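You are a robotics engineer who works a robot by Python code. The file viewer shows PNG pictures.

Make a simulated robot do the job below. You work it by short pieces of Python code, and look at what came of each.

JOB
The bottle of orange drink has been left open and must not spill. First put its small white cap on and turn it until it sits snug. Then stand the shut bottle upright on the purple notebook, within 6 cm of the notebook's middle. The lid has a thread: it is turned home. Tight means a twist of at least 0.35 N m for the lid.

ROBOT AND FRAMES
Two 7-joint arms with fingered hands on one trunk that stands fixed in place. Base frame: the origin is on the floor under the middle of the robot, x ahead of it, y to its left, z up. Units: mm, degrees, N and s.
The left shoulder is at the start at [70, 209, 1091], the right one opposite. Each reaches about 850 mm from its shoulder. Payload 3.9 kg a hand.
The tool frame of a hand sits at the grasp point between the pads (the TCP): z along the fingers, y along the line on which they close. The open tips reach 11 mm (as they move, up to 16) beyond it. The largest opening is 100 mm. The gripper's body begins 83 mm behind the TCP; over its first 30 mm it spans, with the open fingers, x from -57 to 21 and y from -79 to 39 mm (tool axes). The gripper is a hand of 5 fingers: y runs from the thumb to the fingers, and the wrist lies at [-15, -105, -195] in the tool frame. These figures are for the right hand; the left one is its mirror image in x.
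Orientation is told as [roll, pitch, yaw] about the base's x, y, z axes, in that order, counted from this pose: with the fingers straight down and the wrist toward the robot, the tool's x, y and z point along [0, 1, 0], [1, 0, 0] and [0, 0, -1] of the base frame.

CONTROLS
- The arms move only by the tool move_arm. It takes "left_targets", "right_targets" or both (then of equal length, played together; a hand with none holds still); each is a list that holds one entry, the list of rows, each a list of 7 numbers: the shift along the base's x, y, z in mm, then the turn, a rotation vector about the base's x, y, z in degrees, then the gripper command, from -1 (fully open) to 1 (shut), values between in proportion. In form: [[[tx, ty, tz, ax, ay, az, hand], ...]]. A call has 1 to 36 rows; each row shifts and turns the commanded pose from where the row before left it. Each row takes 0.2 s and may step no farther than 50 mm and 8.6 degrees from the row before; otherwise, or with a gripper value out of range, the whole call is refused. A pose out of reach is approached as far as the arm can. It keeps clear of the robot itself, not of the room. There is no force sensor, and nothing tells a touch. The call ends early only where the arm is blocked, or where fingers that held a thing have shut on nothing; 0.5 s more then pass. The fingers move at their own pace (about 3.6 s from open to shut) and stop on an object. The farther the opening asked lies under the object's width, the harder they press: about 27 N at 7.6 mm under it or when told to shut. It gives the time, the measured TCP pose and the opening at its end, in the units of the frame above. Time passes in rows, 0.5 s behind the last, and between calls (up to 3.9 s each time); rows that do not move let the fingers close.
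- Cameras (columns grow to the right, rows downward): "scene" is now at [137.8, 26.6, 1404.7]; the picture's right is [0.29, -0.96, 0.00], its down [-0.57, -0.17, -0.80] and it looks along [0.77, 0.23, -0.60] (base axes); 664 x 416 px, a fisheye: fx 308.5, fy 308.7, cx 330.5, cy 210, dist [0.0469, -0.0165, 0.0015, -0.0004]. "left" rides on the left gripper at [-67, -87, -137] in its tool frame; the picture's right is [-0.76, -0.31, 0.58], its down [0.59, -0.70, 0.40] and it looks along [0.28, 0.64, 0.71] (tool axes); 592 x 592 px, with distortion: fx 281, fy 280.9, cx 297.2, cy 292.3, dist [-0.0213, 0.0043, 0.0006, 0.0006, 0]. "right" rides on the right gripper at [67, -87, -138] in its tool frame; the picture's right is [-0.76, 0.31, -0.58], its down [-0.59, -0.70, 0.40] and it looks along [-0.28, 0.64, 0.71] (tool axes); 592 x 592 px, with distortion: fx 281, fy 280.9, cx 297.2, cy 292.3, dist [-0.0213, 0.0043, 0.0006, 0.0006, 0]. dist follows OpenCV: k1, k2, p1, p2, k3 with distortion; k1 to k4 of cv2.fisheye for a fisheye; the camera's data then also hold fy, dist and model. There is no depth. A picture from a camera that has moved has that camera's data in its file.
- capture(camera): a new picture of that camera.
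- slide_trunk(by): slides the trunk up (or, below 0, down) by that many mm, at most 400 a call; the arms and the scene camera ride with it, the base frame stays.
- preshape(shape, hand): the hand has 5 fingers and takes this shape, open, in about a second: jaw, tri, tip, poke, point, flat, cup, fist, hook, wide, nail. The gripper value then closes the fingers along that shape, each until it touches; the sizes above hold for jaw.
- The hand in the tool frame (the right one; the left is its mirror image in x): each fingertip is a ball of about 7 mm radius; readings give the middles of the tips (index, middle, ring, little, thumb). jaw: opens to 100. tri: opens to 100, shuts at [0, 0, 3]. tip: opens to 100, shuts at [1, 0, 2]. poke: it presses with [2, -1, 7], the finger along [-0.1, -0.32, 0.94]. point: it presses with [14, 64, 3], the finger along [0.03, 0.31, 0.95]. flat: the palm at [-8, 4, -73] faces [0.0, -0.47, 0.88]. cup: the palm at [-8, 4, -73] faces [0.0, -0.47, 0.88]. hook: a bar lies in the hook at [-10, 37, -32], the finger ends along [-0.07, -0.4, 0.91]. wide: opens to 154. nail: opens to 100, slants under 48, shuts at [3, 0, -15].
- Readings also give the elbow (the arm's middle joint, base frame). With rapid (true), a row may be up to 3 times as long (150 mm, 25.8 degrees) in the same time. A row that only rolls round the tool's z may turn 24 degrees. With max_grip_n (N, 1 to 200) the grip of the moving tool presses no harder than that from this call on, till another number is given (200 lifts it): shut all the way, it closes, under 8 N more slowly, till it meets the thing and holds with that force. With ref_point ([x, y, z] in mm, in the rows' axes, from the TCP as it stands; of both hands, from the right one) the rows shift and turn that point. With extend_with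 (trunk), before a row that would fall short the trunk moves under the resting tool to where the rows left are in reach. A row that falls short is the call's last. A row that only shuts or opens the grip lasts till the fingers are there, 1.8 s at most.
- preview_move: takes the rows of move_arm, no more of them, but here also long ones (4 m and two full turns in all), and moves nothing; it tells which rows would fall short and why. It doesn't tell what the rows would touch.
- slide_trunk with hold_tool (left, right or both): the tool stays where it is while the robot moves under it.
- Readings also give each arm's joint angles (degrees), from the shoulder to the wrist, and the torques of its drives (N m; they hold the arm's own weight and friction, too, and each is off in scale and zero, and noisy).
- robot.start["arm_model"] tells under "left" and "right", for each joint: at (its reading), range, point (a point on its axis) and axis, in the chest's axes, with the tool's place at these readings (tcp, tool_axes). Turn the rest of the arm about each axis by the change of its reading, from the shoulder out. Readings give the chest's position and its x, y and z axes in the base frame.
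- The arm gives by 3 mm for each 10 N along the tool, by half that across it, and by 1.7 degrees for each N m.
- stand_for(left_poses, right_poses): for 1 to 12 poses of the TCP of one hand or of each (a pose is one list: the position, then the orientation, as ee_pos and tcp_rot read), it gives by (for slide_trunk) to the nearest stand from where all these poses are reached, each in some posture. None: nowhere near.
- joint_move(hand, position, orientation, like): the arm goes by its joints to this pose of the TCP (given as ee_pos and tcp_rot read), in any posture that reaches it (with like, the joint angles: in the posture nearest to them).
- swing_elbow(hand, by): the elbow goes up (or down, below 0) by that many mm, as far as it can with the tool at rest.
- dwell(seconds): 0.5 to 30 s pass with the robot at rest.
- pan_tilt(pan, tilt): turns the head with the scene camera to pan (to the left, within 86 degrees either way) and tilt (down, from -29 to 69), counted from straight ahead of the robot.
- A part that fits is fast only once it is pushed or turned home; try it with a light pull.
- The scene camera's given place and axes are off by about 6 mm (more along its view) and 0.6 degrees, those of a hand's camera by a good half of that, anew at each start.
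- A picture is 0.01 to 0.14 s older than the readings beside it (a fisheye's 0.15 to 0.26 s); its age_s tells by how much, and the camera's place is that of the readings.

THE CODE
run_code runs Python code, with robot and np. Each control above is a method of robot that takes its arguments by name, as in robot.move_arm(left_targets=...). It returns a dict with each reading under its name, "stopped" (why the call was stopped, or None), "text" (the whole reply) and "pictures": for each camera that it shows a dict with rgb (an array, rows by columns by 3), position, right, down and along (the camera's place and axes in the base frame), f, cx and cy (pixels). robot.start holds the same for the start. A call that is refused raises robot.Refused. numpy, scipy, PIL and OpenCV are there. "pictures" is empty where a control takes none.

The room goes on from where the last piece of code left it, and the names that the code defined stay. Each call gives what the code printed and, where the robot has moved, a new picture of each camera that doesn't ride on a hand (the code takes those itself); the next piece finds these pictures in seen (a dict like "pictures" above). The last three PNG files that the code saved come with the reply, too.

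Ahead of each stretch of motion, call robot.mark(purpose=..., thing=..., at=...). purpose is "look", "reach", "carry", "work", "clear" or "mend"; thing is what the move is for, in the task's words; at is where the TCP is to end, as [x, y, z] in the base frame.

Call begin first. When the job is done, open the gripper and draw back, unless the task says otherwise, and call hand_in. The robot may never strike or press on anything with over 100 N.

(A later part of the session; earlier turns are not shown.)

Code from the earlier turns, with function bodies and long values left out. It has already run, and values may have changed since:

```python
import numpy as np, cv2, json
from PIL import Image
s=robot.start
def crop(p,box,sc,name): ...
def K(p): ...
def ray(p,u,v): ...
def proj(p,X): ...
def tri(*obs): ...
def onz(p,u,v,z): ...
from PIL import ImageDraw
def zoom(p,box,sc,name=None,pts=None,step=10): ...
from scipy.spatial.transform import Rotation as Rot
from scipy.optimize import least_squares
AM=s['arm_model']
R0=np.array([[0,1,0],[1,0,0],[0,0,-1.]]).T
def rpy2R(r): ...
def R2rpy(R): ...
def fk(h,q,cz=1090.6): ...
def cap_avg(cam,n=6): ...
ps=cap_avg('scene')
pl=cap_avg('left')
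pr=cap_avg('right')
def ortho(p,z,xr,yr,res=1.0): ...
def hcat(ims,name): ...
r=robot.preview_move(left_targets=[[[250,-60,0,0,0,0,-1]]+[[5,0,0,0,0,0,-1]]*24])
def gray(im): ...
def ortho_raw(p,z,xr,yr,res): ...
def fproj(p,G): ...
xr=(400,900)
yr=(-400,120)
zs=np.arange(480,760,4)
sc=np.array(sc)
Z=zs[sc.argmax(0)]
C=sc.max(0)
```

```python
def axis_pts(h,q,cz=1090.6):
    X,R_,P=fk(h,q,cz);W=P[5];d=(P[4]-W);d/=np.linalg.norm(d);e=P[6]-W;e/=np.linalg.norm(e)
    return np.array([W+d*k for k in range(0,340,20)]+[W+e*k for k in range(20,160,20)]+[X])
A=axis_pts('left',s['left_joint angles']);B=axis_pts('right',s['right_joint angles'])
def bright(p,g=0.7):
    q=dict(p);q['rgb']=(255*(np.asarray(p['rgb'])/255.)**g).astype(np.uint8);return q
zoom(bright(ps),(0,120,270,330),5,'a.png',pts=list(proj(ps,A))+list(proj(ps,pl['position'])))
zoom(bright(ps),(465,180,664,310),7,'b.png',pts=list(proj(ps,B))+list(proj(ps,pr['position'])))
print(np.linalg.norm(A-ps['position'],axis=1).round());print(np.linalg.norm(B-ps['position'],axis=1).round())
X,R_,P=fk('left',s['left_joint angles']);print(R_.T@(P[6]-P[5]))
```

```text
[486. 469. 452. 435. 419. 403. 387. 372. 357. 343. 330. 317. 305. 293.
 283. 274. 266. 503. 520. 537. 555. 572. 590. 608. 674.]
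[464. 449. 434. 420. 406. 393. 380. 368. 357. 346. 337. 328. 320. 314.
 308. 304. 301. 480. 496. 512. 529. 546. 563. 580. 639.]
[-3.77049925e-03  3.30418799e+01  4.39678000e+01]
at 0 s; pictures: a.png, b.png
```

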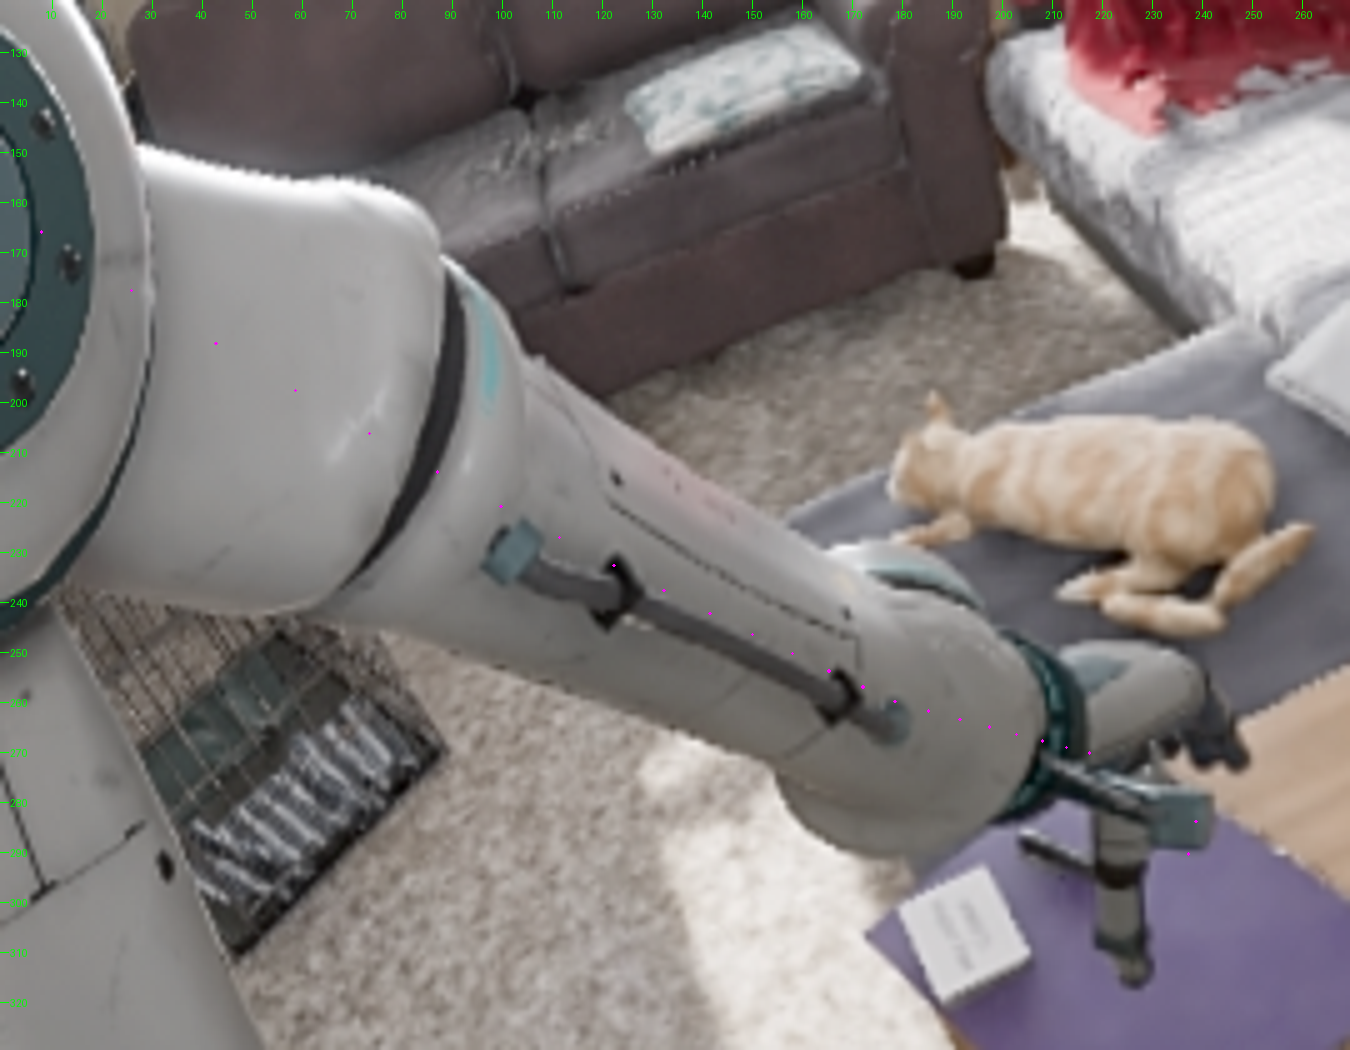

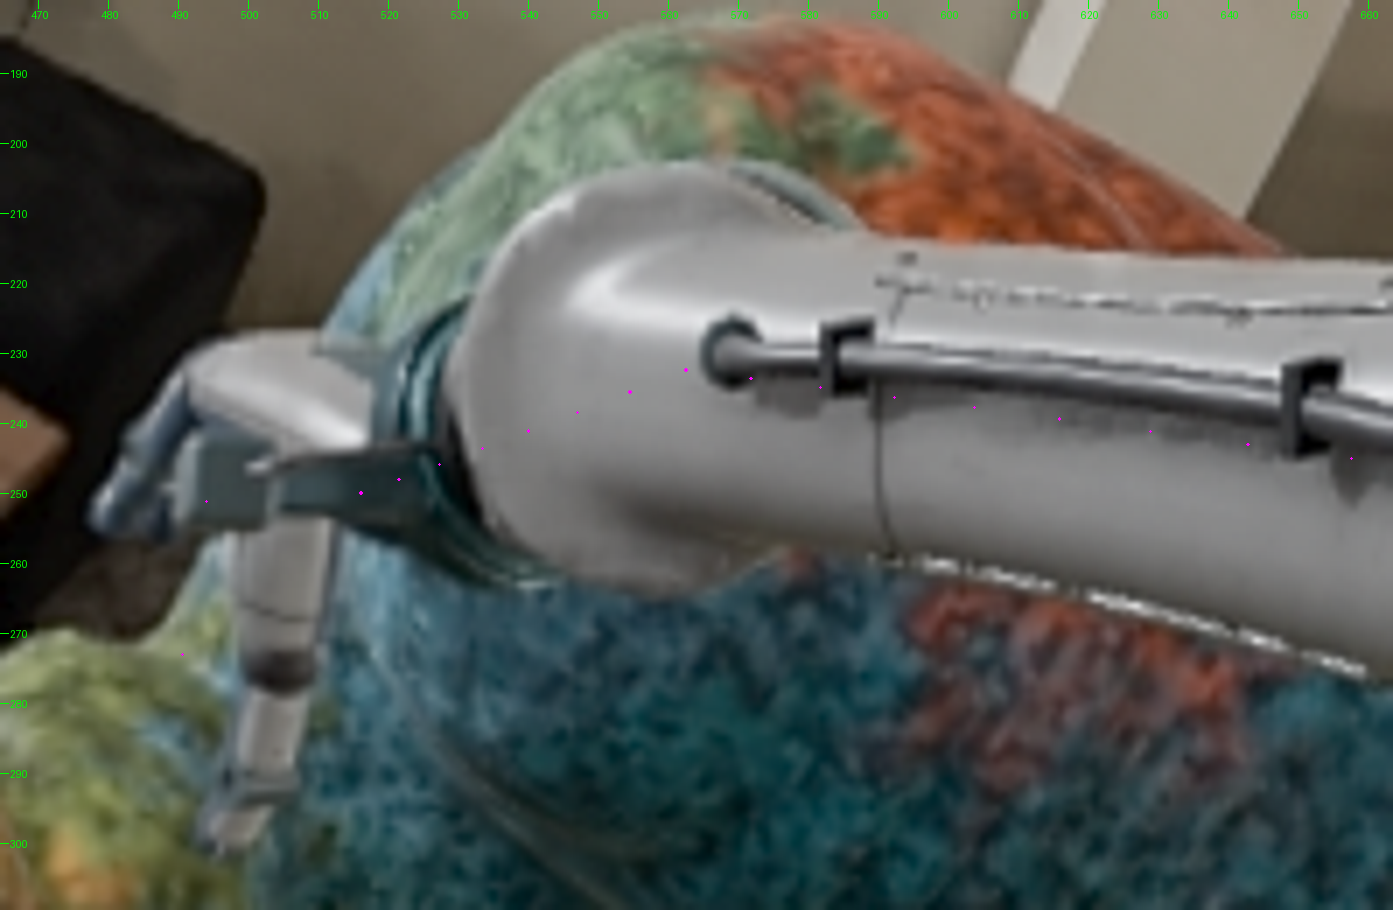

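```python
def tiles(items,name,half=12,sc=10,cols=6):
    ims=[]
    for lab,p,uv in items:
        u,v=int(round(uv[0])),int(round(uv[1]))
        im=zoom(p,(u-half,v-half,u+half+1,v+half+1),sc,pts=[uv],step=5);ImageDraw.Draw(im).text((40,im.height-14),lab,fill=(255,255,0));ims.append(im)
    w=ims[0].width;o=Image.new('RGB',(w*cols,w*((len(ims)+cols-1)//cols)))
    for i,im in enumerate(ims):o.paste(im,((i%cols)*w,(i//cols)*w))
    o.save(name)
G={'p1':[1195,-30,557],'p2':[1272,-107,557],'p3':[1418,32,557],'p4':[1338,110,557],'tc':[746,-9,557],'tl':[982,346,557]}
it=[]
for nm,p in (('s',ps),('l',pl),('r',pr)):
    for k,X in G.items(): it.append((nm+k,p,proj(p,X)[0]))
tiles(it,'a.png')
hcat([ortho(q,655,(600,800),(40,240),0.35) for q in (ps,pl,pr)],'b.png')
```

```text
at 0 s; pictures: a.png, b.png
```

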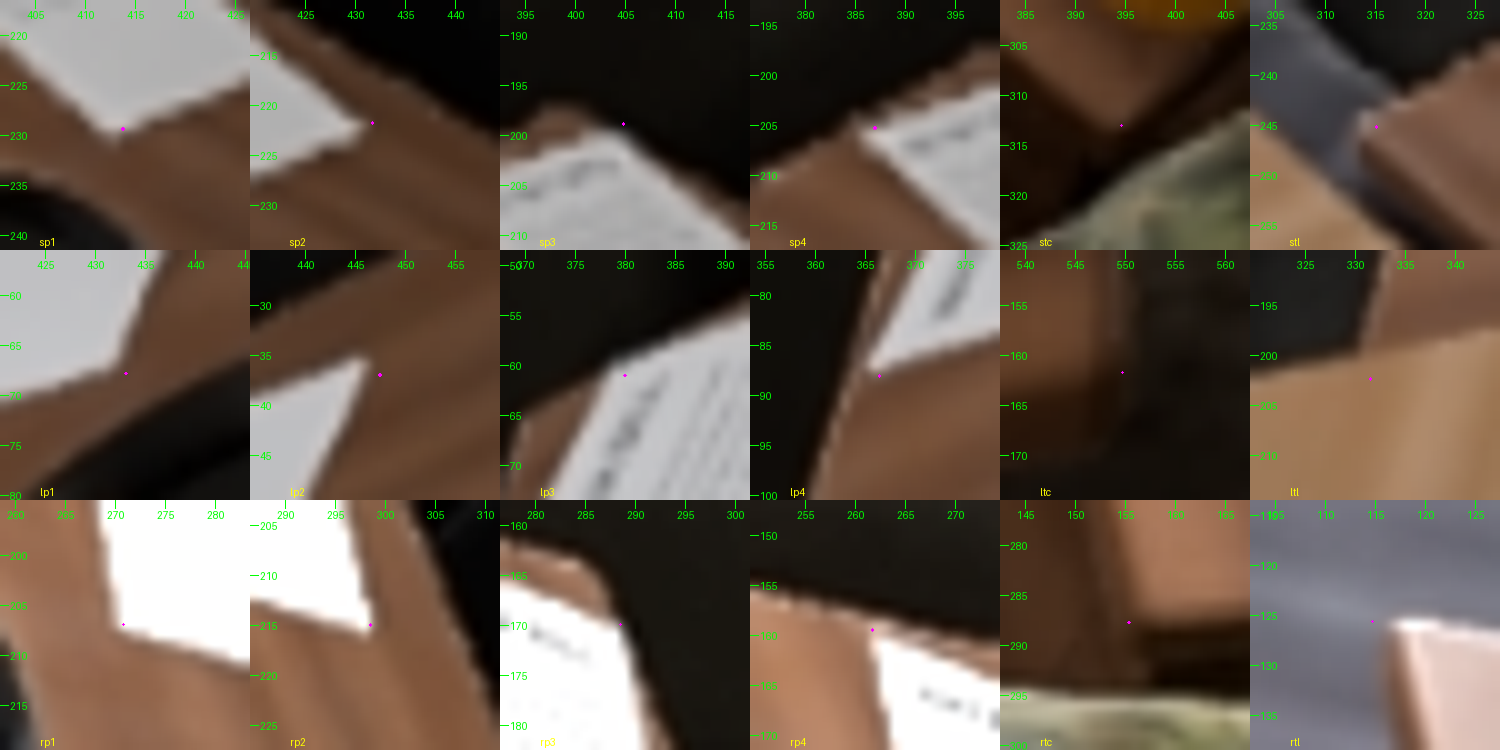

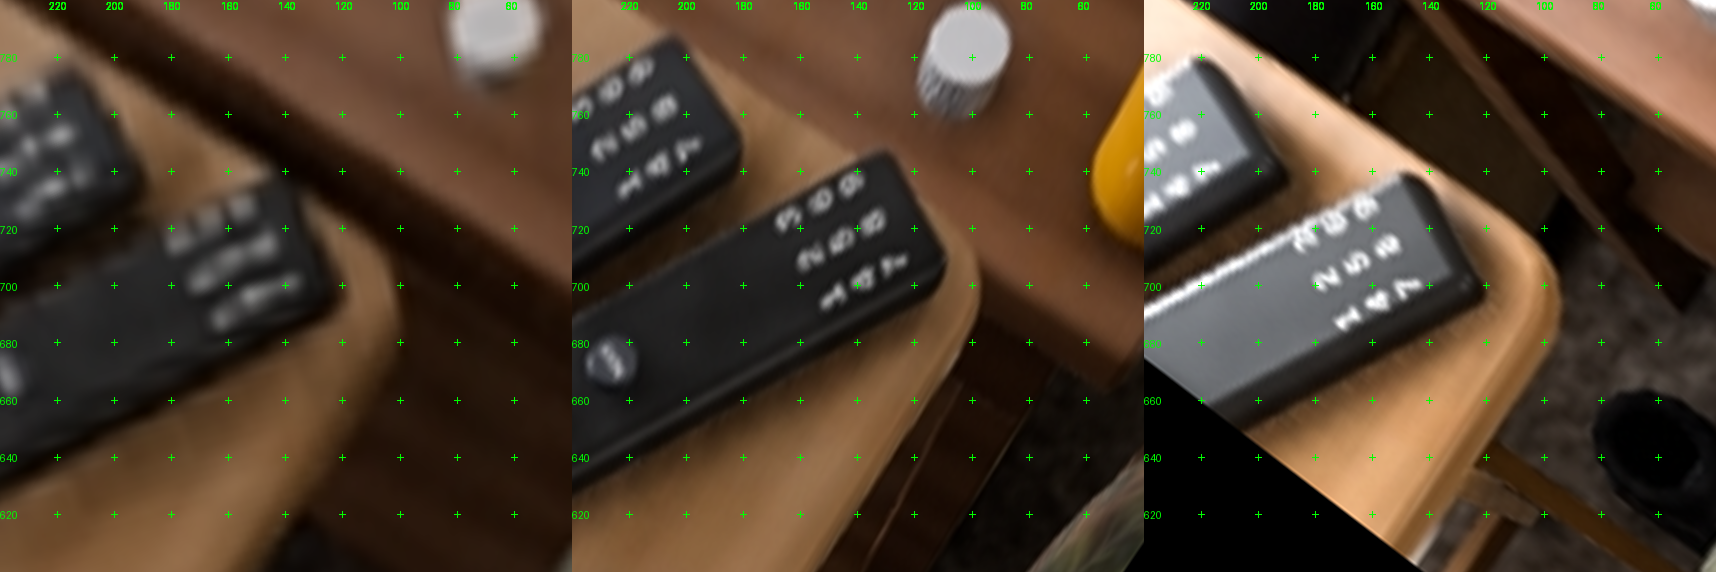

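```python
from scipy.ndimage import map_coordinates
def circ(p,C,r0,n=np.array([0,0,1.]),w=4,ang=None,sign=-1,chan=None,it=3):
    """fit a circle edge (bright inside -> sign -1) in plane through C with normal n; returns centre, radius, rms"""
    im=np.asarray(p['rgb']).astype(float);im=im.min(2) if chan is None else chan(im)
    C=np.array(C,float);n=n/np.linalg.norm(n);e1=np.cross([0,1,0],n);e1/=np.linalg.norm(e1);e2=np.cross(n,e1)
    an=np.radians(np.arange(0,360,6) if ang is None else ang)
    for k in range(it):
        rr=np.arange(r0-w,r0+w,0.1);pts=[]
        for a in an:
            d=np.cos(a)*e1+np.sin(a)*e2;uv=fproj(p,C+rr[:,None]*d)
            v=map_coordinates(im,[uv[:,1],uv[:,0]],order=3,prefilter=False);g=sign*np.gradient(v);i=g.argmax()
            pts.append([rr[i]*np.cos(a),rr[i]*np.sin(a)])
        pts=np.array(pts)
        o=least_squares(lambda x:np.linalg.norm(pts-x[:2],axis=1)-x[2],[0,0,r0],loss='cauchy',f_scale=0.3)
        C=C+o.x[0]*e1+o.x[1]*e2;r0=o.x[2];w=max(2,w*0.7)
    return C,r0,np.median(abs(o.fun))
V={'s0':('scene',ps),'l0':('left',pl),'r0':('right',pr)}
OBS=[]
def add(pt,sig=0.4,**kw):
    for v,uv in kw.items(): OBS.append((pt,v,np.array(uv,float),sig))
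add('p1',s0=(413,230.7),l0=(432,67.2),r0=(270.2,207.3))
add('p2',s0=(431,222.2),l0=(446.5,35.2),r0=(298.7,215.8))
add('p3',s0=(403.8,199.4),l0=(378.7,60),r0=(288.6,170.3))
add('p4',s0=(385.2,205.7),l0=(365,87.5),r0=(261.6,160.1))
add('tc',1,s0=(394,313.3),l0=(549,162),r0=(156.5,287.5))
add('tl',0.7,s0=(312.8,245.5),r0=(116.2,125.4))
add('r25',0.5,s0=proj(ps,[710,160,655])[0],l0=proj(pl,[716,145.5,655])[0],r0=proj(pr,[708.5,166,655])[0])
add('r15',0.6,s0=proj(ps,[745,230,655])[0],l0=proj(pl,[756,219,655])[0],r0=proj(pr,[749,238,655])[0])
add('red1',s0=(292.7,284),l0=(365,252));add('red2',s0=(295.7,299.5),l0=(394.5,266))
add('nbA',0.7,s0=(285.5,310.3),l0=(395.5,295));add('nbB',0.7,s0=(233.3,362.5),l0=(412,471));add('nbC',0.7,s0=(172.3,306.5),l0=(234,447))
for nm,z,r0,uvs in (('cap',572,16.5,[(377.8,279),(461,148),(172.5,228.2)]),('ring',736,17.5,[(409.4,260.6),(526,28.4),(216.5,225)])):
    for v,uv in zip(V,uvs):
        p=V[v][1];C,r_,e=circ(p,onz(p,*uv,z),r0);print(nm,v,C.round(1),round(r_,2),round(e,2));add(nm,0.3,**{v:proj(p,C)[0]})
CAM={c:np.zeros(6) for c in ('scene','left','right')}
def corr(p,x):
    Rc=np.stack([p['right'],p['down'],p['along']],1);q=dict(p)
    q['position']=p['position']+Rc@x[:3];Rn=Rc@Rot.from_rotvec(np.radians(x[3:])).as_matrix()
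    q['right'],q['down'],q['along']=Rn.T;return q
PT={};PLANES=[(['p1','p2','p3','p4'],0.3),(['p1','tc','tl'],1.5),(['nbA','nbB','nbC'],0.7)]
VC={}
def BA(verbose=True):
    names=sorted({o[0] for o in OBS});cams=list(CAM);vs=list(V)
    for n in names:
        if n not in PT: PT[n]=tri(*[(V[v][1],*uv) for pt,v,uv,sg in OBS if pt==n])[0]
    def unpack(x):
        return {c:x[6*i:6*i+6] for i,c in enumerate(cams)},{v:x[18+6*i:24+6*i] for i,v in enumerate(vs)},{n:x[18+6*len(vs)+3*i:21+6*len(vs)+3*i] for i,n in enumerate(names)}
    def f(x):
        c,vv,P=unpack(x);Q={v:corr(V[v][1],c[V[v][0]]+vv[v]) for v in vs};r=[]
        for pt,v,uv,sg in OBS: r+=list((fproj(Q[v],P[pt])[0]-uv)/sg)
        for k in cams: r+=list(c[k]/(np.array([3,3,5,.35,.35,.35])*(1 if k=='scene' else .6)))
        for v in vs: r+=list(vv[v]/np.array([.4,.4,.4,.07,.07,.07]))
        for ns,sg in PLANES: r+=[(P[n][2]-P[ns[0]][2])/sg for n in ns[1:]]
        return np.array(r)
    o=least_squares(f,np.concatenate([CAM[c] for c in cams]+[np.zeros(6*len(vs))]+[PT[n] for n in names]),loss='soft_l1',f_scale=2)
    c,vv,P=unpack(o.x);CAM.update(c);PT.update(P)
    for v in vs: VC[v]=corr(V[v][1],c[V[v][0]]+vv[v])
    sd=np.sqrt(np.diag(np.linalg.inv(o.jac.T@o.jac)));cs,_,Ps=unpack(sd)
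    if verbose:
        for k in cams: print(k,c[k].round(2),cs[k].round(2))
        for n in names: print(n,P[n].round(1),Ps[n].round(1))
        res=o.fun[:2*len(OBS)].reshape(-1,2);print('rms',res.std().round(2),[(OBS[i][0],OBS[i][1],res[i].round(1)) for i in range(len(OBS)) if abs(res[i]).max()>2])
BA()
```

```text
cap s0 [864.5  71.3 572. ] 17.16 0.31
cap l0 [872.   68.1 572. ] 17.14 0.2
cap r0 [870.6  66.8 572. ] 17.15 0.2
ring s0 [819.1 -18.4 736. ] 18.9 0.3
ring l0 [826.6 -21.1 736. ] 17.93 0.4
ring r0 [822.5 -22.1 736. ] 17.42 0.21
scene [-0.65  0.58  0.79  0.09  0.14 -0.09] [2.33 2.27 3.57 0.17 0.17 0.2 ]
left [ 0.03 -0.48  2.86 -0.22 -0.08  0.29] [1.53 1.57 2.86 0.17 0.17 0.18]
right [ 0.3   0.42 -3.16  0.03  0.02 -0.21] [1.67 1.51 2.9  0.16 0.18 0.18]
cap [874.8  69.8 563.9] [5.4 2.3 6. ]
nbA [590.8 295.5 667.2] [4.2 2.7 6.6]
nbB [388.3 361.3 667.2] [2.4 3.3 6.6]
nbC [475.3 628.8 667.2] [3.3 7.  6.6]
p1 [1202.1  -28.1  548.3] [9.7 3.  7.1]
p2 [1283.4 -107.8  548.3] [10.7  3.5  7.1]
p3 [1430.8   34.3  548.3] [12.4  3.3  7.1]
p4 [1348.7  114.2  548.3] [11.5  3.2  7.1]
r15 [734.5 223.6 674.1] [4.2 2.4 4.9]
r25 [696.3 154.6 674.6] [3.7 2.1 4.7]
red1 [676.5 306.4 680.7] [6.2 3.  7.8]
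red2 [626.7 277.4 679.8] [4.9 2.6 7.1]
ring [828.1 -19.9 729.5] [4.6 2.1 4.3]
tc [750.4  -8.1 547.9] [4.8 2.5 7. ]
tl [990.9 354.4 548. ] [7.6 4.9 7.2]
rms 0.41 []
at 0 s; pictures: none, as the robot has not moved
```

```python
def ringpts(C,r,n=np.array([0,0,1.]),N=36):
    n=n/np.linalg.norm(n);e1=np.cross([0,1,0],n);e1/=np.linalg.norm(e1);e2=np.cross(n,e1)
    a=np.linspace(0,2*np.pi,N,endpoint=False);return np.array(C)+r*(np.cos(a)[:,None]*e1+np.sin(a)[:,None]*e2)
b=PT['ring'];c=PT['cap']
M=np.vstack([ringpts([b[0],b[1],z],r) for z,r in [(b[2],17.5),(696,28),(655,31.5),(552,31)]]+[ringpts(c,17.2),ringpts(c-[0,0,15],17.2)])
hcat([zoom(bright(pl),(435,0,575,175),5,pts=fproj(VC['l0'],M)),zoom(pr,(150,200,245,295),9,pts=fproj(VC['r0'],M))],'a.png')
# environment model
Ca=sc.max(0);xs=np.arange(900,400,-2);ys=np.arange(120,-400,-2)
AC=np.array([[xs[i],ys[j],Z[i,j]] for i in range(0,len(xs),3) for j in range(0,len(ys),3) if Ca[i,j]>.65 and 560<Z[i,j]<675 and (xs[i]-680)*.55+(ys[j]-22)*.83<0 and ys[j]<62],float)
from scipy.spatial import cKDTree
ACT=cKDTree(AC)
def box_d(P,c,ang,hx,hy,z0,z1,rad=0):
    P=np.atleast_2d(P);a=np.radians(ang);u=(P[:,:2]-c)@[np.cos(a),np.sin(a)];v=(P[:,:2]-c)@[-np.sin(a),np.cos(a)]
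    qu=abs(u)-hx+rad;qv=abs(v)-hy+rad
    d2=np.hypot(np.maximum(qu,0),np.maximum(qv,0))+np.minimum(np.maximum(qu,qv),0)-rad
    dz=np.maximum(P[:,2]-z1,z0-P[:,2]);return np.hypot(np.maximum(d2,0),np.maximum(dz,0))+np.minimum(np.maximum(d2,dz),0)
ZT=550.
def env_d(P):
    return {'chair':ACT.query(np.atleast_2d(P))[0],'light':box_d(P,np.array([602,356]),-34,238,165,637,655,32),
     'rem':box_d(P,np.array([668,213]),-62,96,24,655,677),'rem1':box_d(P,np.array([708,261]),-58,72,24,655,677),
     'nb':box_d(P,np.array([533,462]),-18,107,141,655,667),'box':box_d(P,np.array([505,570]),-35,32,42,667,690),
     'brown':box_d(P,np.array([1095,24]),-33,272,217,ZT-25,ZT)}
def hand_sph(h,op=100):
    m=1 if h=='right' else -1
    W=np.array([-15,-105,-195.]);e=np.array([0,.6,.8])
    S=[(W,46),(W+e*45,36),(W+e*75,35),([67,-87,-138],19),([40,-82,-150],12)]
    for x in (8,-15,-40):
        S+=[([x,-35,-105],18),([x,-10,-90],17),([x,20,-75],16)]
    for x,z in ((6,0),(-11,4),(-28,0),(-43,-21)):
        S+=[([x,op/2+7,z],7),([x,(op/2+7)*.6+22,z-25],9),([x,(op/2+7)*.3+28,z*.5-50],10)]
    S+=[([0,-op/2-7,3],7),([0,-op*.4-18,-25],11),([0,-op*.2-30,-55],14),([0,-40,-85],18)]
    return np.array([np.array(a,float)*[m,1,1] for a,_ in S]),np.array([r for _,r in S],float)
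def arm_sph(h,q,cz,op=100):
    X,R_,P=fk(h,q,cz);a,r=hand_sph(h,op);A=X+a@R_.T
    W=P[5];d=P[4]-W;d/=np.linalg.norm(d);ks=np.arange(40,341,30)
    F=W+ks[:,None]*d;rf=np.interp(ks,[40,160,200,340],[31,37,44,50])
    U=P[1]+np.linspace(.2,1,5)[:,None]*(P[3]-P[1])
    return np.vstack([A,F,U]),np.concatenate([r,rf,np.full(5,52)])
from scipy.optimize import minimize
def direct(cap,tilt=5,seed=0):
    rs=np.random.RandomState(seed);best=None
    for t in range(6):
        def parts(x):
            X,R_,P=fk('left',x[:7],x[7]*5);A,r=arm_sph('left',x[:7],x[7]*5,50);E=env_d(A);E.pop('brown')
            return X,R_,np.concatenate([v-r for v in E.values()])
        x0=np.array([85,-12,rs.uniform(-120,120),20,rs.uniform(-120,120),rs.uniform(-40,40),rs.uniform(-120,120),150,0])
        cons=[{'type':'eq','fun':lambda x:(lambda X,R_,d:X+R_[:,2]*6-cap)(*parts(x))},
              {'type':'ineq','fun':lambda x:(lambda X,R_,d:np.concatenate([d-x[8],[100*(np.sin(np.radians(tilt))-R_[2,1]),100*(np.sin(np.radians(tilt))+R_[2,1]),100*R_[2,0]]]))(*parts(x))}]
        o=minimize(lambda x:-x[8],x0,constraints=cons,bounds=[tuple(r) if i!=3 else (17,140) for i,r in enumerate(AM['left']['range'])]+[(80,230),(-100,100)],method='SLSQP',options={'maxiter':150})
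        if o.success and (best is None or o.fun<best.fun): best=o
    X,R_,P=fk('left',best.x[:7],best.x[7]*5);print(cap,'clear',best.x[8].round(1),'cz',(best.x[7]*5).round(),'W',P[5].round(),R2rpy(R_).round())
for cp in ([866,69,567],[875,70,557]): direct(np.array(cp,float))
```

```text
[866.  69. 567.] clear 21.4 cz 400.0 W [642. 105. 573.] [ 90.  -5. -71.]
[875.  70. 557.] clear 76.2 cz 483.0 W [697. 190. 483.] [113.  -5. -96.]
at 0 s; pictures: a.png
```

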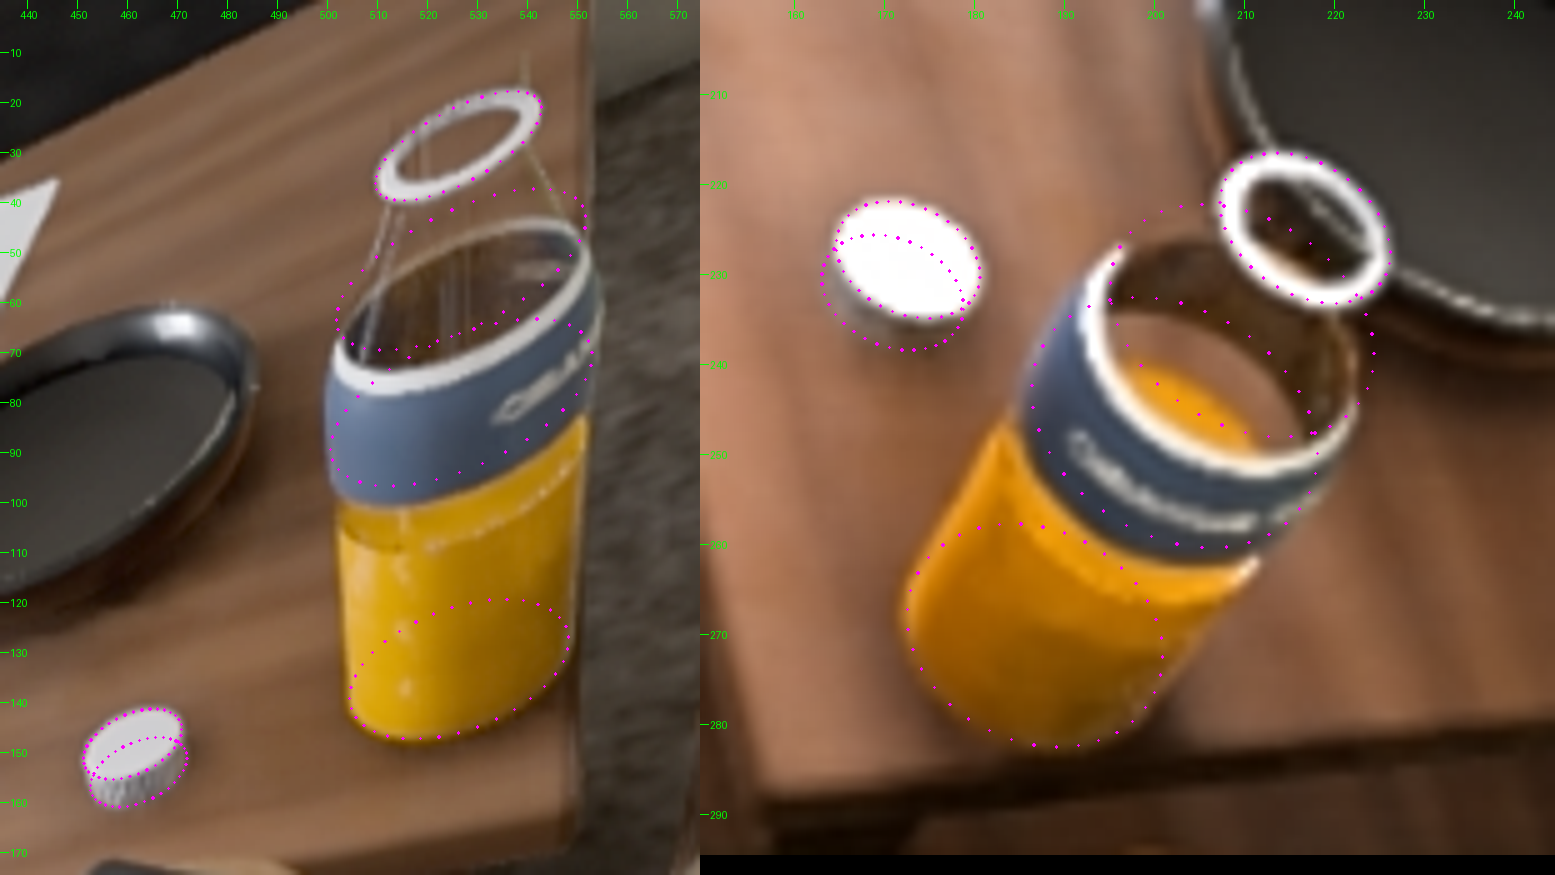

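```python
def direct(cap,tilt=5,seed=0,N=6):
    rs=np.random.RandomState(seed);best=None
    for t in range(N):
        def parts(x):
            X,R_,P=fk('left',x[:7],x[7]*5);A,r=arm_sph('left',x[:7],x[7]*5,50);E=env_d(A);E.pop('brown')
            return X,R_,np.concatenate([v-r for v in E.values()]+[[P[5][2]-640,P[3][2]-640]])
        x0=np.array([85,-12,rs.uniform(-120,120),20,rs.uniform(-120,120),rs.uniform(-40,40),rs.uniform(-120,120),150,0])
        cons=[{'type':'eq','fun':lambda x:(lambda X,R_,d:X+R_[:,2]*6-cap)(*parts(x))},
              {'type':'ineq','fun':lambda x:(lambda X,R_,d:np.concatenate([d-x[8],[100*(np.sin(np.radians(tilt))-R_[2,1]),100*(np.sin(np.radians(tilt))+R_[2,1]),100*R_[2,0]]]))(*parts(x))}]
        o=minimize(lambda x:-x[8],x0,constraints=cons,bounds=[tuple(r) if i!=3 else (17,140) for i,r in enumerate(AM['left']['range'])]+[(130,230),(-100,100)],method='SLSQP',options={'maxiter':150})
        if o.success and (best is None or o.fun<best.fun): best=o
    if best is None: print(cap,'none');return
    X,R_,P=fk('left',best.x[:7],best.x[7]*5);A,r=arm_sph('left',best.x[:7],best.x[7]*5,50)
    print(cap,'clear',best.x[8].round(1),'cz',(best.x[7]*5).round(),'W',P[5].round(),R2rpy(R_).round(),best.x[:7].round(),{k:(int((v-r).min()),int((v-r).argmin())) for k,v in env_d(A).items()})
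for cp in ([866,69,567],[875,70,557],[835,50,557],[810,25,557]): direct(np.array(cp,float),N=4)
```

```text
[866.  69. 567.] clear 7.6 cz 764.0 W [666.  56. 675.] [ 61.  -1. -54.] [  96.  -12.    9.   26.   90.   12. -172.] {'chair': (7, 3), 'light': (7, 0), 'rem': (20, 0), 'rem1': (98, 0), 'nb': (180, 35), 'box': (360, 38), 'brown': (7, 14)}
[875.  70. 557.] clear 0.5 cz 727.0 W [672.  57. 658.] [ 61.  -5. -52.] [  96.  -12.   12.   23.   90.   13. -172.] {'chair': (0, 0), 'light': (0, 0), 'rem': (17, 0), 'rem1': (95, 0), 'nb': (169, 35), 'box': (351, 39), 'brown': (-1, 26)}
[835.  50. 557.] clear 17.0 cz 806.0 W [665.  61. 707.] [ 50.   5. -61.] [ 94. -22. -31.  28.  60. -18. -87.] {'chair': (17, 3), 'light': (17, 1), 'rem': (22, 0), 'rem1': (97, 0), 'nb': (201, 32), 'box': (395, 45), 'brown': (-3, 14)}
[810.  25. 557.] none
at 0 s; pictures: none, as the robot has not moved
```

```python
from scipy.spatial.transform import Slerp
ST=dict(s)
CMD={h:[np.array(s[h+'_ee_pos'],float),rpy2R(s[h+'_tcp_rot'])] for h in ('left','right')}
GR={'left':-1.,'right':-1.}
def Rz(a): return Rot.from_euler('z',a,degrees=True).as_matrix()
def Rv(v): return Rot.from_rotvec(np.radians(v)).as_matrix()
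def rv(R): return np.degrees(Rot.from_matrix(R).as_rotvec())
def pose(h): return np.array(ST[h+'_ee_pos'],float),rpy2R(ST[h+'_tcp_rot'])
def upd(r,show=True):
    ST.update({k:v for k,v in r.items() if k!='pictures'})
    if show:
        print('t',r.get('time_s'),'stopped',r['stopped'],'chest',r.get('chest position'))
        for h in ('left','right'):
            X,R_=pose(h)
            print(h,ST[h+'_ee_pos'],ST[h+'_tcp_rot'],'open',ST[h+'_opening'],'err',(X-CMD[h][0]).round(1),rv(R_@CMD[h][1].T).round(2),'\n  q',ST[h+'_joint angles'],'tau',ST[h+'_joint torques'],'elbow',ST[h+'_elbow'])
    return r
def ease(n):
    k=max(1,min(3,n//3));w=np.array([min(1,(i+1)/(k+1),(n-i)/(k+1)) for i in range(n)]);return np.cumsum(w)/w.sum()
def line(h,X,R_=None,n=10,via=(),start=None):
    X0,R0_=start or CMD[h];R_=R0_ if R_ is None else R_;v=rv(R_@R0_.T)
    C=[X0]+[np.array(a,float) for a in via]+[np.array(X,float)];out=[]
    for t in ease(n):
        P=list(C)
        while len(P)>1:P=[a*(1-t)+b*t for a,b in zip(P,P[1:])]
        out.append((P[0],Rv(v*t)@R0_))
    return out
def rows(h,path,g=None):
    X0,R0_=CMD[h];out=[];g=GR[h] if g is None else g
    for i,(X,R_) in enumerate(path):
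        out.append([float(a) for a in (*(X-X0),*rv(R_@R0_.T),g[i] if np.ndim(g) else g)]);X0,R0_=X,R_
    return out
def go(left=None,right=None,gl=None,gr=None,preview=False,show=True,**kw):
    a={}
    if left is not None:a['left_targets']=[rows('left',left,gl)]
    if right is not None:a['right_targets']=[rows('right',right,gr)]
    if preview:
        for k,v in a.items(): v=np.array(v[0]);print(k,'max step',np.linalg.norm(v[:,:3],axis=1).max().round(1),np.linalg.norm(v[:,3:6],axis=1).max().round(1))
        print(robot.preview_move(**a)['text']);return
    r=robot.move_arm(**a,**kw)
    for h,pth in (('left',left),('right',right)):
        if pth is not None: CMD[h]=[pth[-1][0].copy(),pth[-1][1].copy()];GR[h]=a[h+'_targets'][0][-1][6]
    if r['stopped']: print(r['text'])
    return upd(r,show)
def sideR(head,al):
    a=np.radians(al);z=np.array([np.cos(a),0,-np.sin(a)]);y=np.array([0,-1.,0]);return Rz(head)@np.stack([np.cross(y,z),y,z],1)
def ik(h,X,R_,cz,q0,elb=None,w=0.02):
    lo,hi=np.array(AM[h]['range']).T;q0=np.clip(q0,lo+.1,hi-.1)
    def f(q):
        A,B,P=fk(h,q,cz);r=[*(A-X),*(3*rv(B@R_.T)),*(w*(q-q0))]
        if elb is not None:r.append(0.02*(P[3][2]-elb))
        return r
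    o=least_squares(f,q0,bounds=(lo,hi));return o.x,np.linalg.norm(o.fun[:6])
def clear(h,q,cz,op=100):
    A,r=arm_sph(h,q,cz,op);return {k:(int((v-r).min()),int((v-r).argmin())) for k,v in env_d(A).items() if (v-r).min()<80}
RG=sideR(40,28);hd=Rz(40)[:,0]
XG=np.array([b[0],b[1],661])+3*hd;XP=XG-80*RG[:,2]
print(R2rpy(RG),XG,XP)
for elb in (900,760,650):
    q,e=ik('right',XG,RG,791,np.array(s['right_joint angles']),elb,0.002);print(q.round(),e.round(1),fk('right',q,791)[2][[3,5]].round(),clear('right',q,791))
pR=line('right',XP+[0,0,300],RG,14);pL=line('left',[640,190,880],rpy2R([0,0,0]),14)
go(pL,pR,preview=True)
```

```text
[ 6.20000000e+01 -1.27222187e-14 -5.00000000e+01] [830.41238785 -18.00812365 661.        ] [776.30222009 -63.41194547 698.55772502]
[116. -14.   7.  56.  57.  20.  12.] 0.0 [[ 333. -135.  888.]
 [ 626.  -53.  739.]] {'chair': (17, 11), 'brown': (77, 23)}
[ 84.  15.  92.  56.   9.  52. -50.] 0.0 [[ 355. -254.  761.]
 [ 626.  -53.  739.]] {'chair': (17, 11), 'brown': (77, 23)}
[ 58.   0. 147.  56. -22.  57. -85.] 0.0 [[ 329. -195.  662.]
 [ 626.  -53.  739.]] {'chair': (14, 33), 'brown': (77, 23)}
left_targets max step 20.7 0.8
right_targets max step 20.6 7.6
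every row is in reach
left fingertips at the last pose, as now bent (base frame): [[694.0, 183.0, 880.0], [696.0, 200.0, 876.0], [697.0, 217.0, 880.0], [693.0, 232.0, 901.0], [581.0, 189.0, 877.0]]
right fingertips at the last pose, as now bent (base frame): [[814.0, -104.0, 1004.0], [812.0, -108.0, 987.0], [803.0, -116.0, 974.0], [781.0, -129.0, 970.0], [742.0, -17.0, 997.0]]
at 0 s; pictures: scene
```

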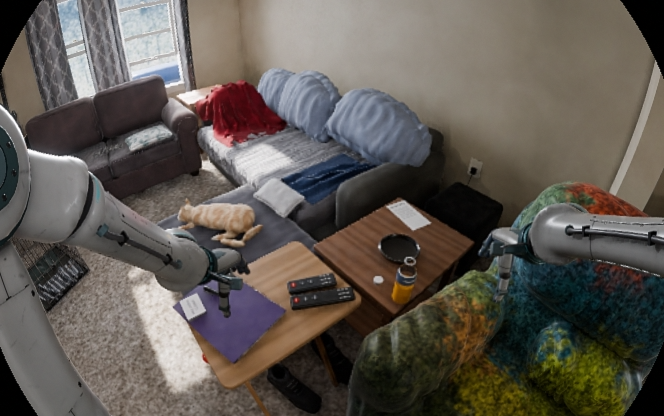

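```python
robot.mark(purpose='reach',thing='bottle of orange drink',at=[float(a) for a in XG])
go(pL,pR)
def snap(tag,cams=('scene','left','right'),n=4):
    for c_ in cams:
        p=cap_avg(c_,n);PIC[c_[0]+tag]=(c_,p)
    POSES[tag]={h:pose(h) for h in ('left','right')};STS[tag]=dict(ST)
def cam(k): c_,p=PIC[k];return corr(p,CAM[c_])
PIC=dict(V);POSES={};STS={}
snap('1')
hcat([zoom(cam(k),(0,0,592,592),1.6,pts=fproj(cam(k),np.array(list(PT.values()))),step=50) for k in ('l1','r1')],'a.png')
```

```text
t 3.3 stopped None chest [-0.6, -0.0, 1091.1]
left [639.6, 187.4, 880.7] [-0.3, -0.2, 0.0] open 99.8 err [-0.4 -2.6  0.7] [-0.3 -0.2 -0. ] 
  q [140.2, 5.9, 5.3, 96.1, -40.2, -10.8, 40.8] tau [17.69, -1.97, 0.44, -4.86, -0.19, 0.29, 0.16] elbow [274.1, 236.4, 1291.2]
right [777.8, -63.9, 999.9] [62.0, -0.1, -49.9] open 100.0 err [ 1.5 -0.5  1.3] [-0.08 -0.06  0.1 ] 
  q [133.6, -14.1, 3.4, 81.1, 27.1, 20.3, 47.7] tau [16.56, 2.33, -1.34, -7.59, -0.25, 0.87, -0.1] elbow [289.8, -139.4, 1260.2]
at 3 s; pictures: scene, a.png
```

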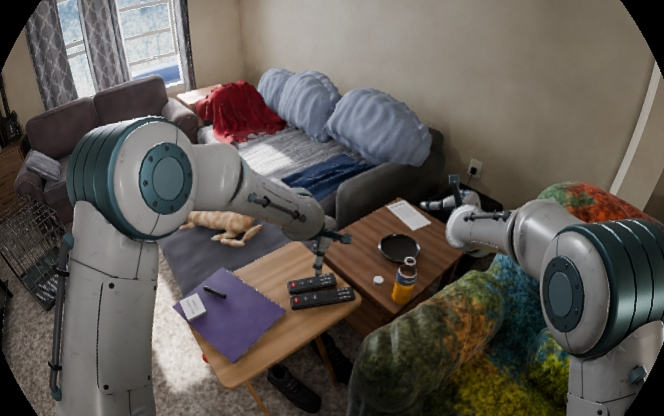

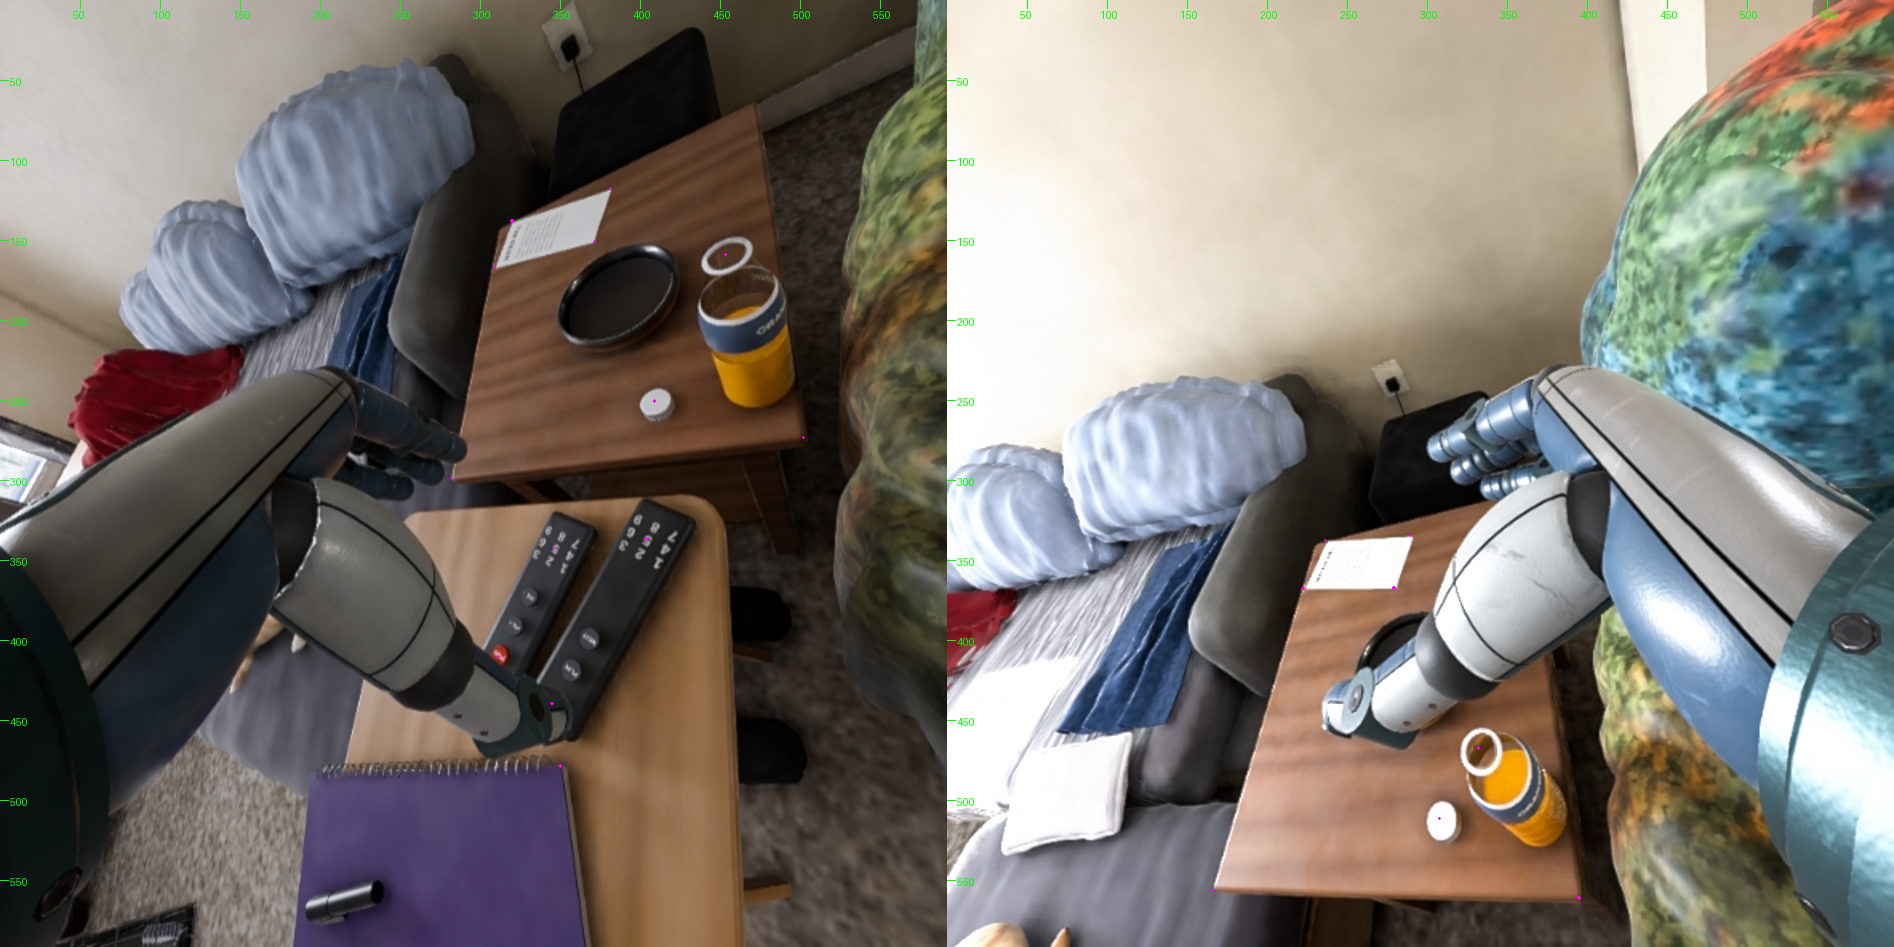

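```python
def paper(p,w=4):
    im=np.asarray(p['rgb']).astype(float).min(2);P=np.array([PT[k] for k in ('p1','p2','p3','p4')]);z=P[:,2].mean();Ls=[];cen=fproj(p,P.mean(0))[0]
    for i in range(4):
        A,B=P[i],P[(i+1)%4];uv=fproj(p,A+np.linspace(.12,.88,25)[:,None]*(B-A));t=uv[-1]-uv[0];t/=np.linalg.norm(t);n=np.array([t[1],-t[0]])
        if n@(uv[12]-cen)<0:n=-n
        ss=np.arange(-w,w,.1);pts=[]
        for a in uv:
            q=a+ss[:,None]*n;g=-np.gradient(map_coordinates(im,[q[:,1],q[:,0]],order=3,prefilter=False));o,d=ray(p,*q[g.argmax()]);pts.append((o+d*(z-o[2])/d[2])[:2])
        vx,vy,x0,y0=cv2.fitLine(np.array(pts,'f4'),cv2.DIST_HUBER,0.7,.01,.01).ravel();Ls.append(np.array([vy,-vx,-(vy*x0-vx*y0)],float))
    out={}
    for i in range(4):
        h=np.cross(Ls[i-1],Ls[i]);out['p%d'%(i+1)]=fproj(p,np.array([h[0]/h[2],h[1]/h[2],z]))[0]
    return out
def addview(k,what=('paper','cap','ring')):
    global OBS
    V[k]=PIC[k];p=cam(k)
    if 'paper' in what:
        OBS=[o for o in OBS if not(o[1]==k and o[0] in('p1','p2','p3','p4'))]
        for n,uv in paper(p).items(): add(n,0.35,**{k:uv})
    for n,r0 in (('cap',17.2),('ring',17.6)):
        if n in what:
            OBS=[o for o in OBS if not(o[1]==k and o[0]==n)]
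            C,r_,e=circ(p,PT[n],r0,w=5,it=4);print(k,n,C.round(1),round(r_,2),round(e,2));add(n,0.3,**{k:fproj(p,C)[0]})
for k in ('s0','l0','r0','l1','r1'): addview(k)
add('tl',0.8,l1=(283,298.5))
OBS.pop()
BA()
it=[]
for k in ('l1','r1'):
    for n in ('tc','tl','r25','r15','red1','nbA') if k=='l1' else ('tc','tl','ring','cap'): it.append((k+n,cam(k),fproj(VC[k],PT[n])[0]))
tiles(it,'a.png')
hcat([zoom(bright(cam('l1')),(415,120,505,230),9),zoom(cam('r1'),(295,430,395,535),9)],'b.png')
```

```text
s0 cap [874.2  70.  563.9] 17.33 0.34
s0 ring [828.  -20.3 729.5] 19.13 0.3
l0 cap [875.3  69.5 563.9] 17.22 0.2
l0 ring [829.1 -20.5 729.5] 17.92 0.33
r0 cap [875.   69.8 563.9] 17.46 0.19
r0 ring [827.6 -20.  729.5] 17.81 0.22
l1 cap [872.9  70.  563.9] 17.04 0.18
l1 ring [826.1 -19.2 729.5] 17.61 0.2
r1 cap [871.7  68.5 563.9] 17.1 0.11
r1 ring [824.4 -20.4 729.5] 17.49 0.09
scene [-0.91  0.51  1.67  0.01  0.15 -0.01] [2.27 2.2  2.91 0.15 0.14 0.18]
left [ 0.07 -0.76  1.91 -0.27 -0.07  0.42] [1.29 1.39 2.41 0.13 0.13 0.14]
right [-0.39 -0.38 -2.66 -0.1  -0.11 -0.24] [1.04 1.   2.43 0.09 0.09 0.16]
cap [871.9  69.9 564.5] [3.  1.5 4. ]
nbA [588.9 295.1 668.9] [3.7 2.3 6. ]
nbB [387.2 361.  668.9] [2.1 2.9 6. ]
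nbC [474.4 627.9 668.9] [3.  6.3 6. ]
p1 [1199.5  -26.5  548.5] [5.5 1.4 4.9]
p2 [1276.9 -108.1  548.4] [5.9 1.4 4.9]
p3 [1423.8   34.4  548.5] [7.1 1.8 4.9]
p4 [1343.2  114.6  548.4] [6.6 2.  4.9]
r15 [732.6 223.2 674.5] [2.9 1.9 3.6]
r25 [694.5 154.4 675.1] [2.5 1.6 3.4]
red1 [674.6 305.9 681.8] [5.6 2.4 7. ]
red2 [624.9 277.  680.9] [4.3 2.1 6.3]
ring [825.1 -19.4 730.1] [2.7 1.1 3.2]
tc [748.1  -7.8 548.2] [3.1 1.8 4.9]
tl [987.8 353.5 548.2] [5.1 3.9 5.1]
rms 0.37 []
at 3 s; pictures: a.png, b.png
```

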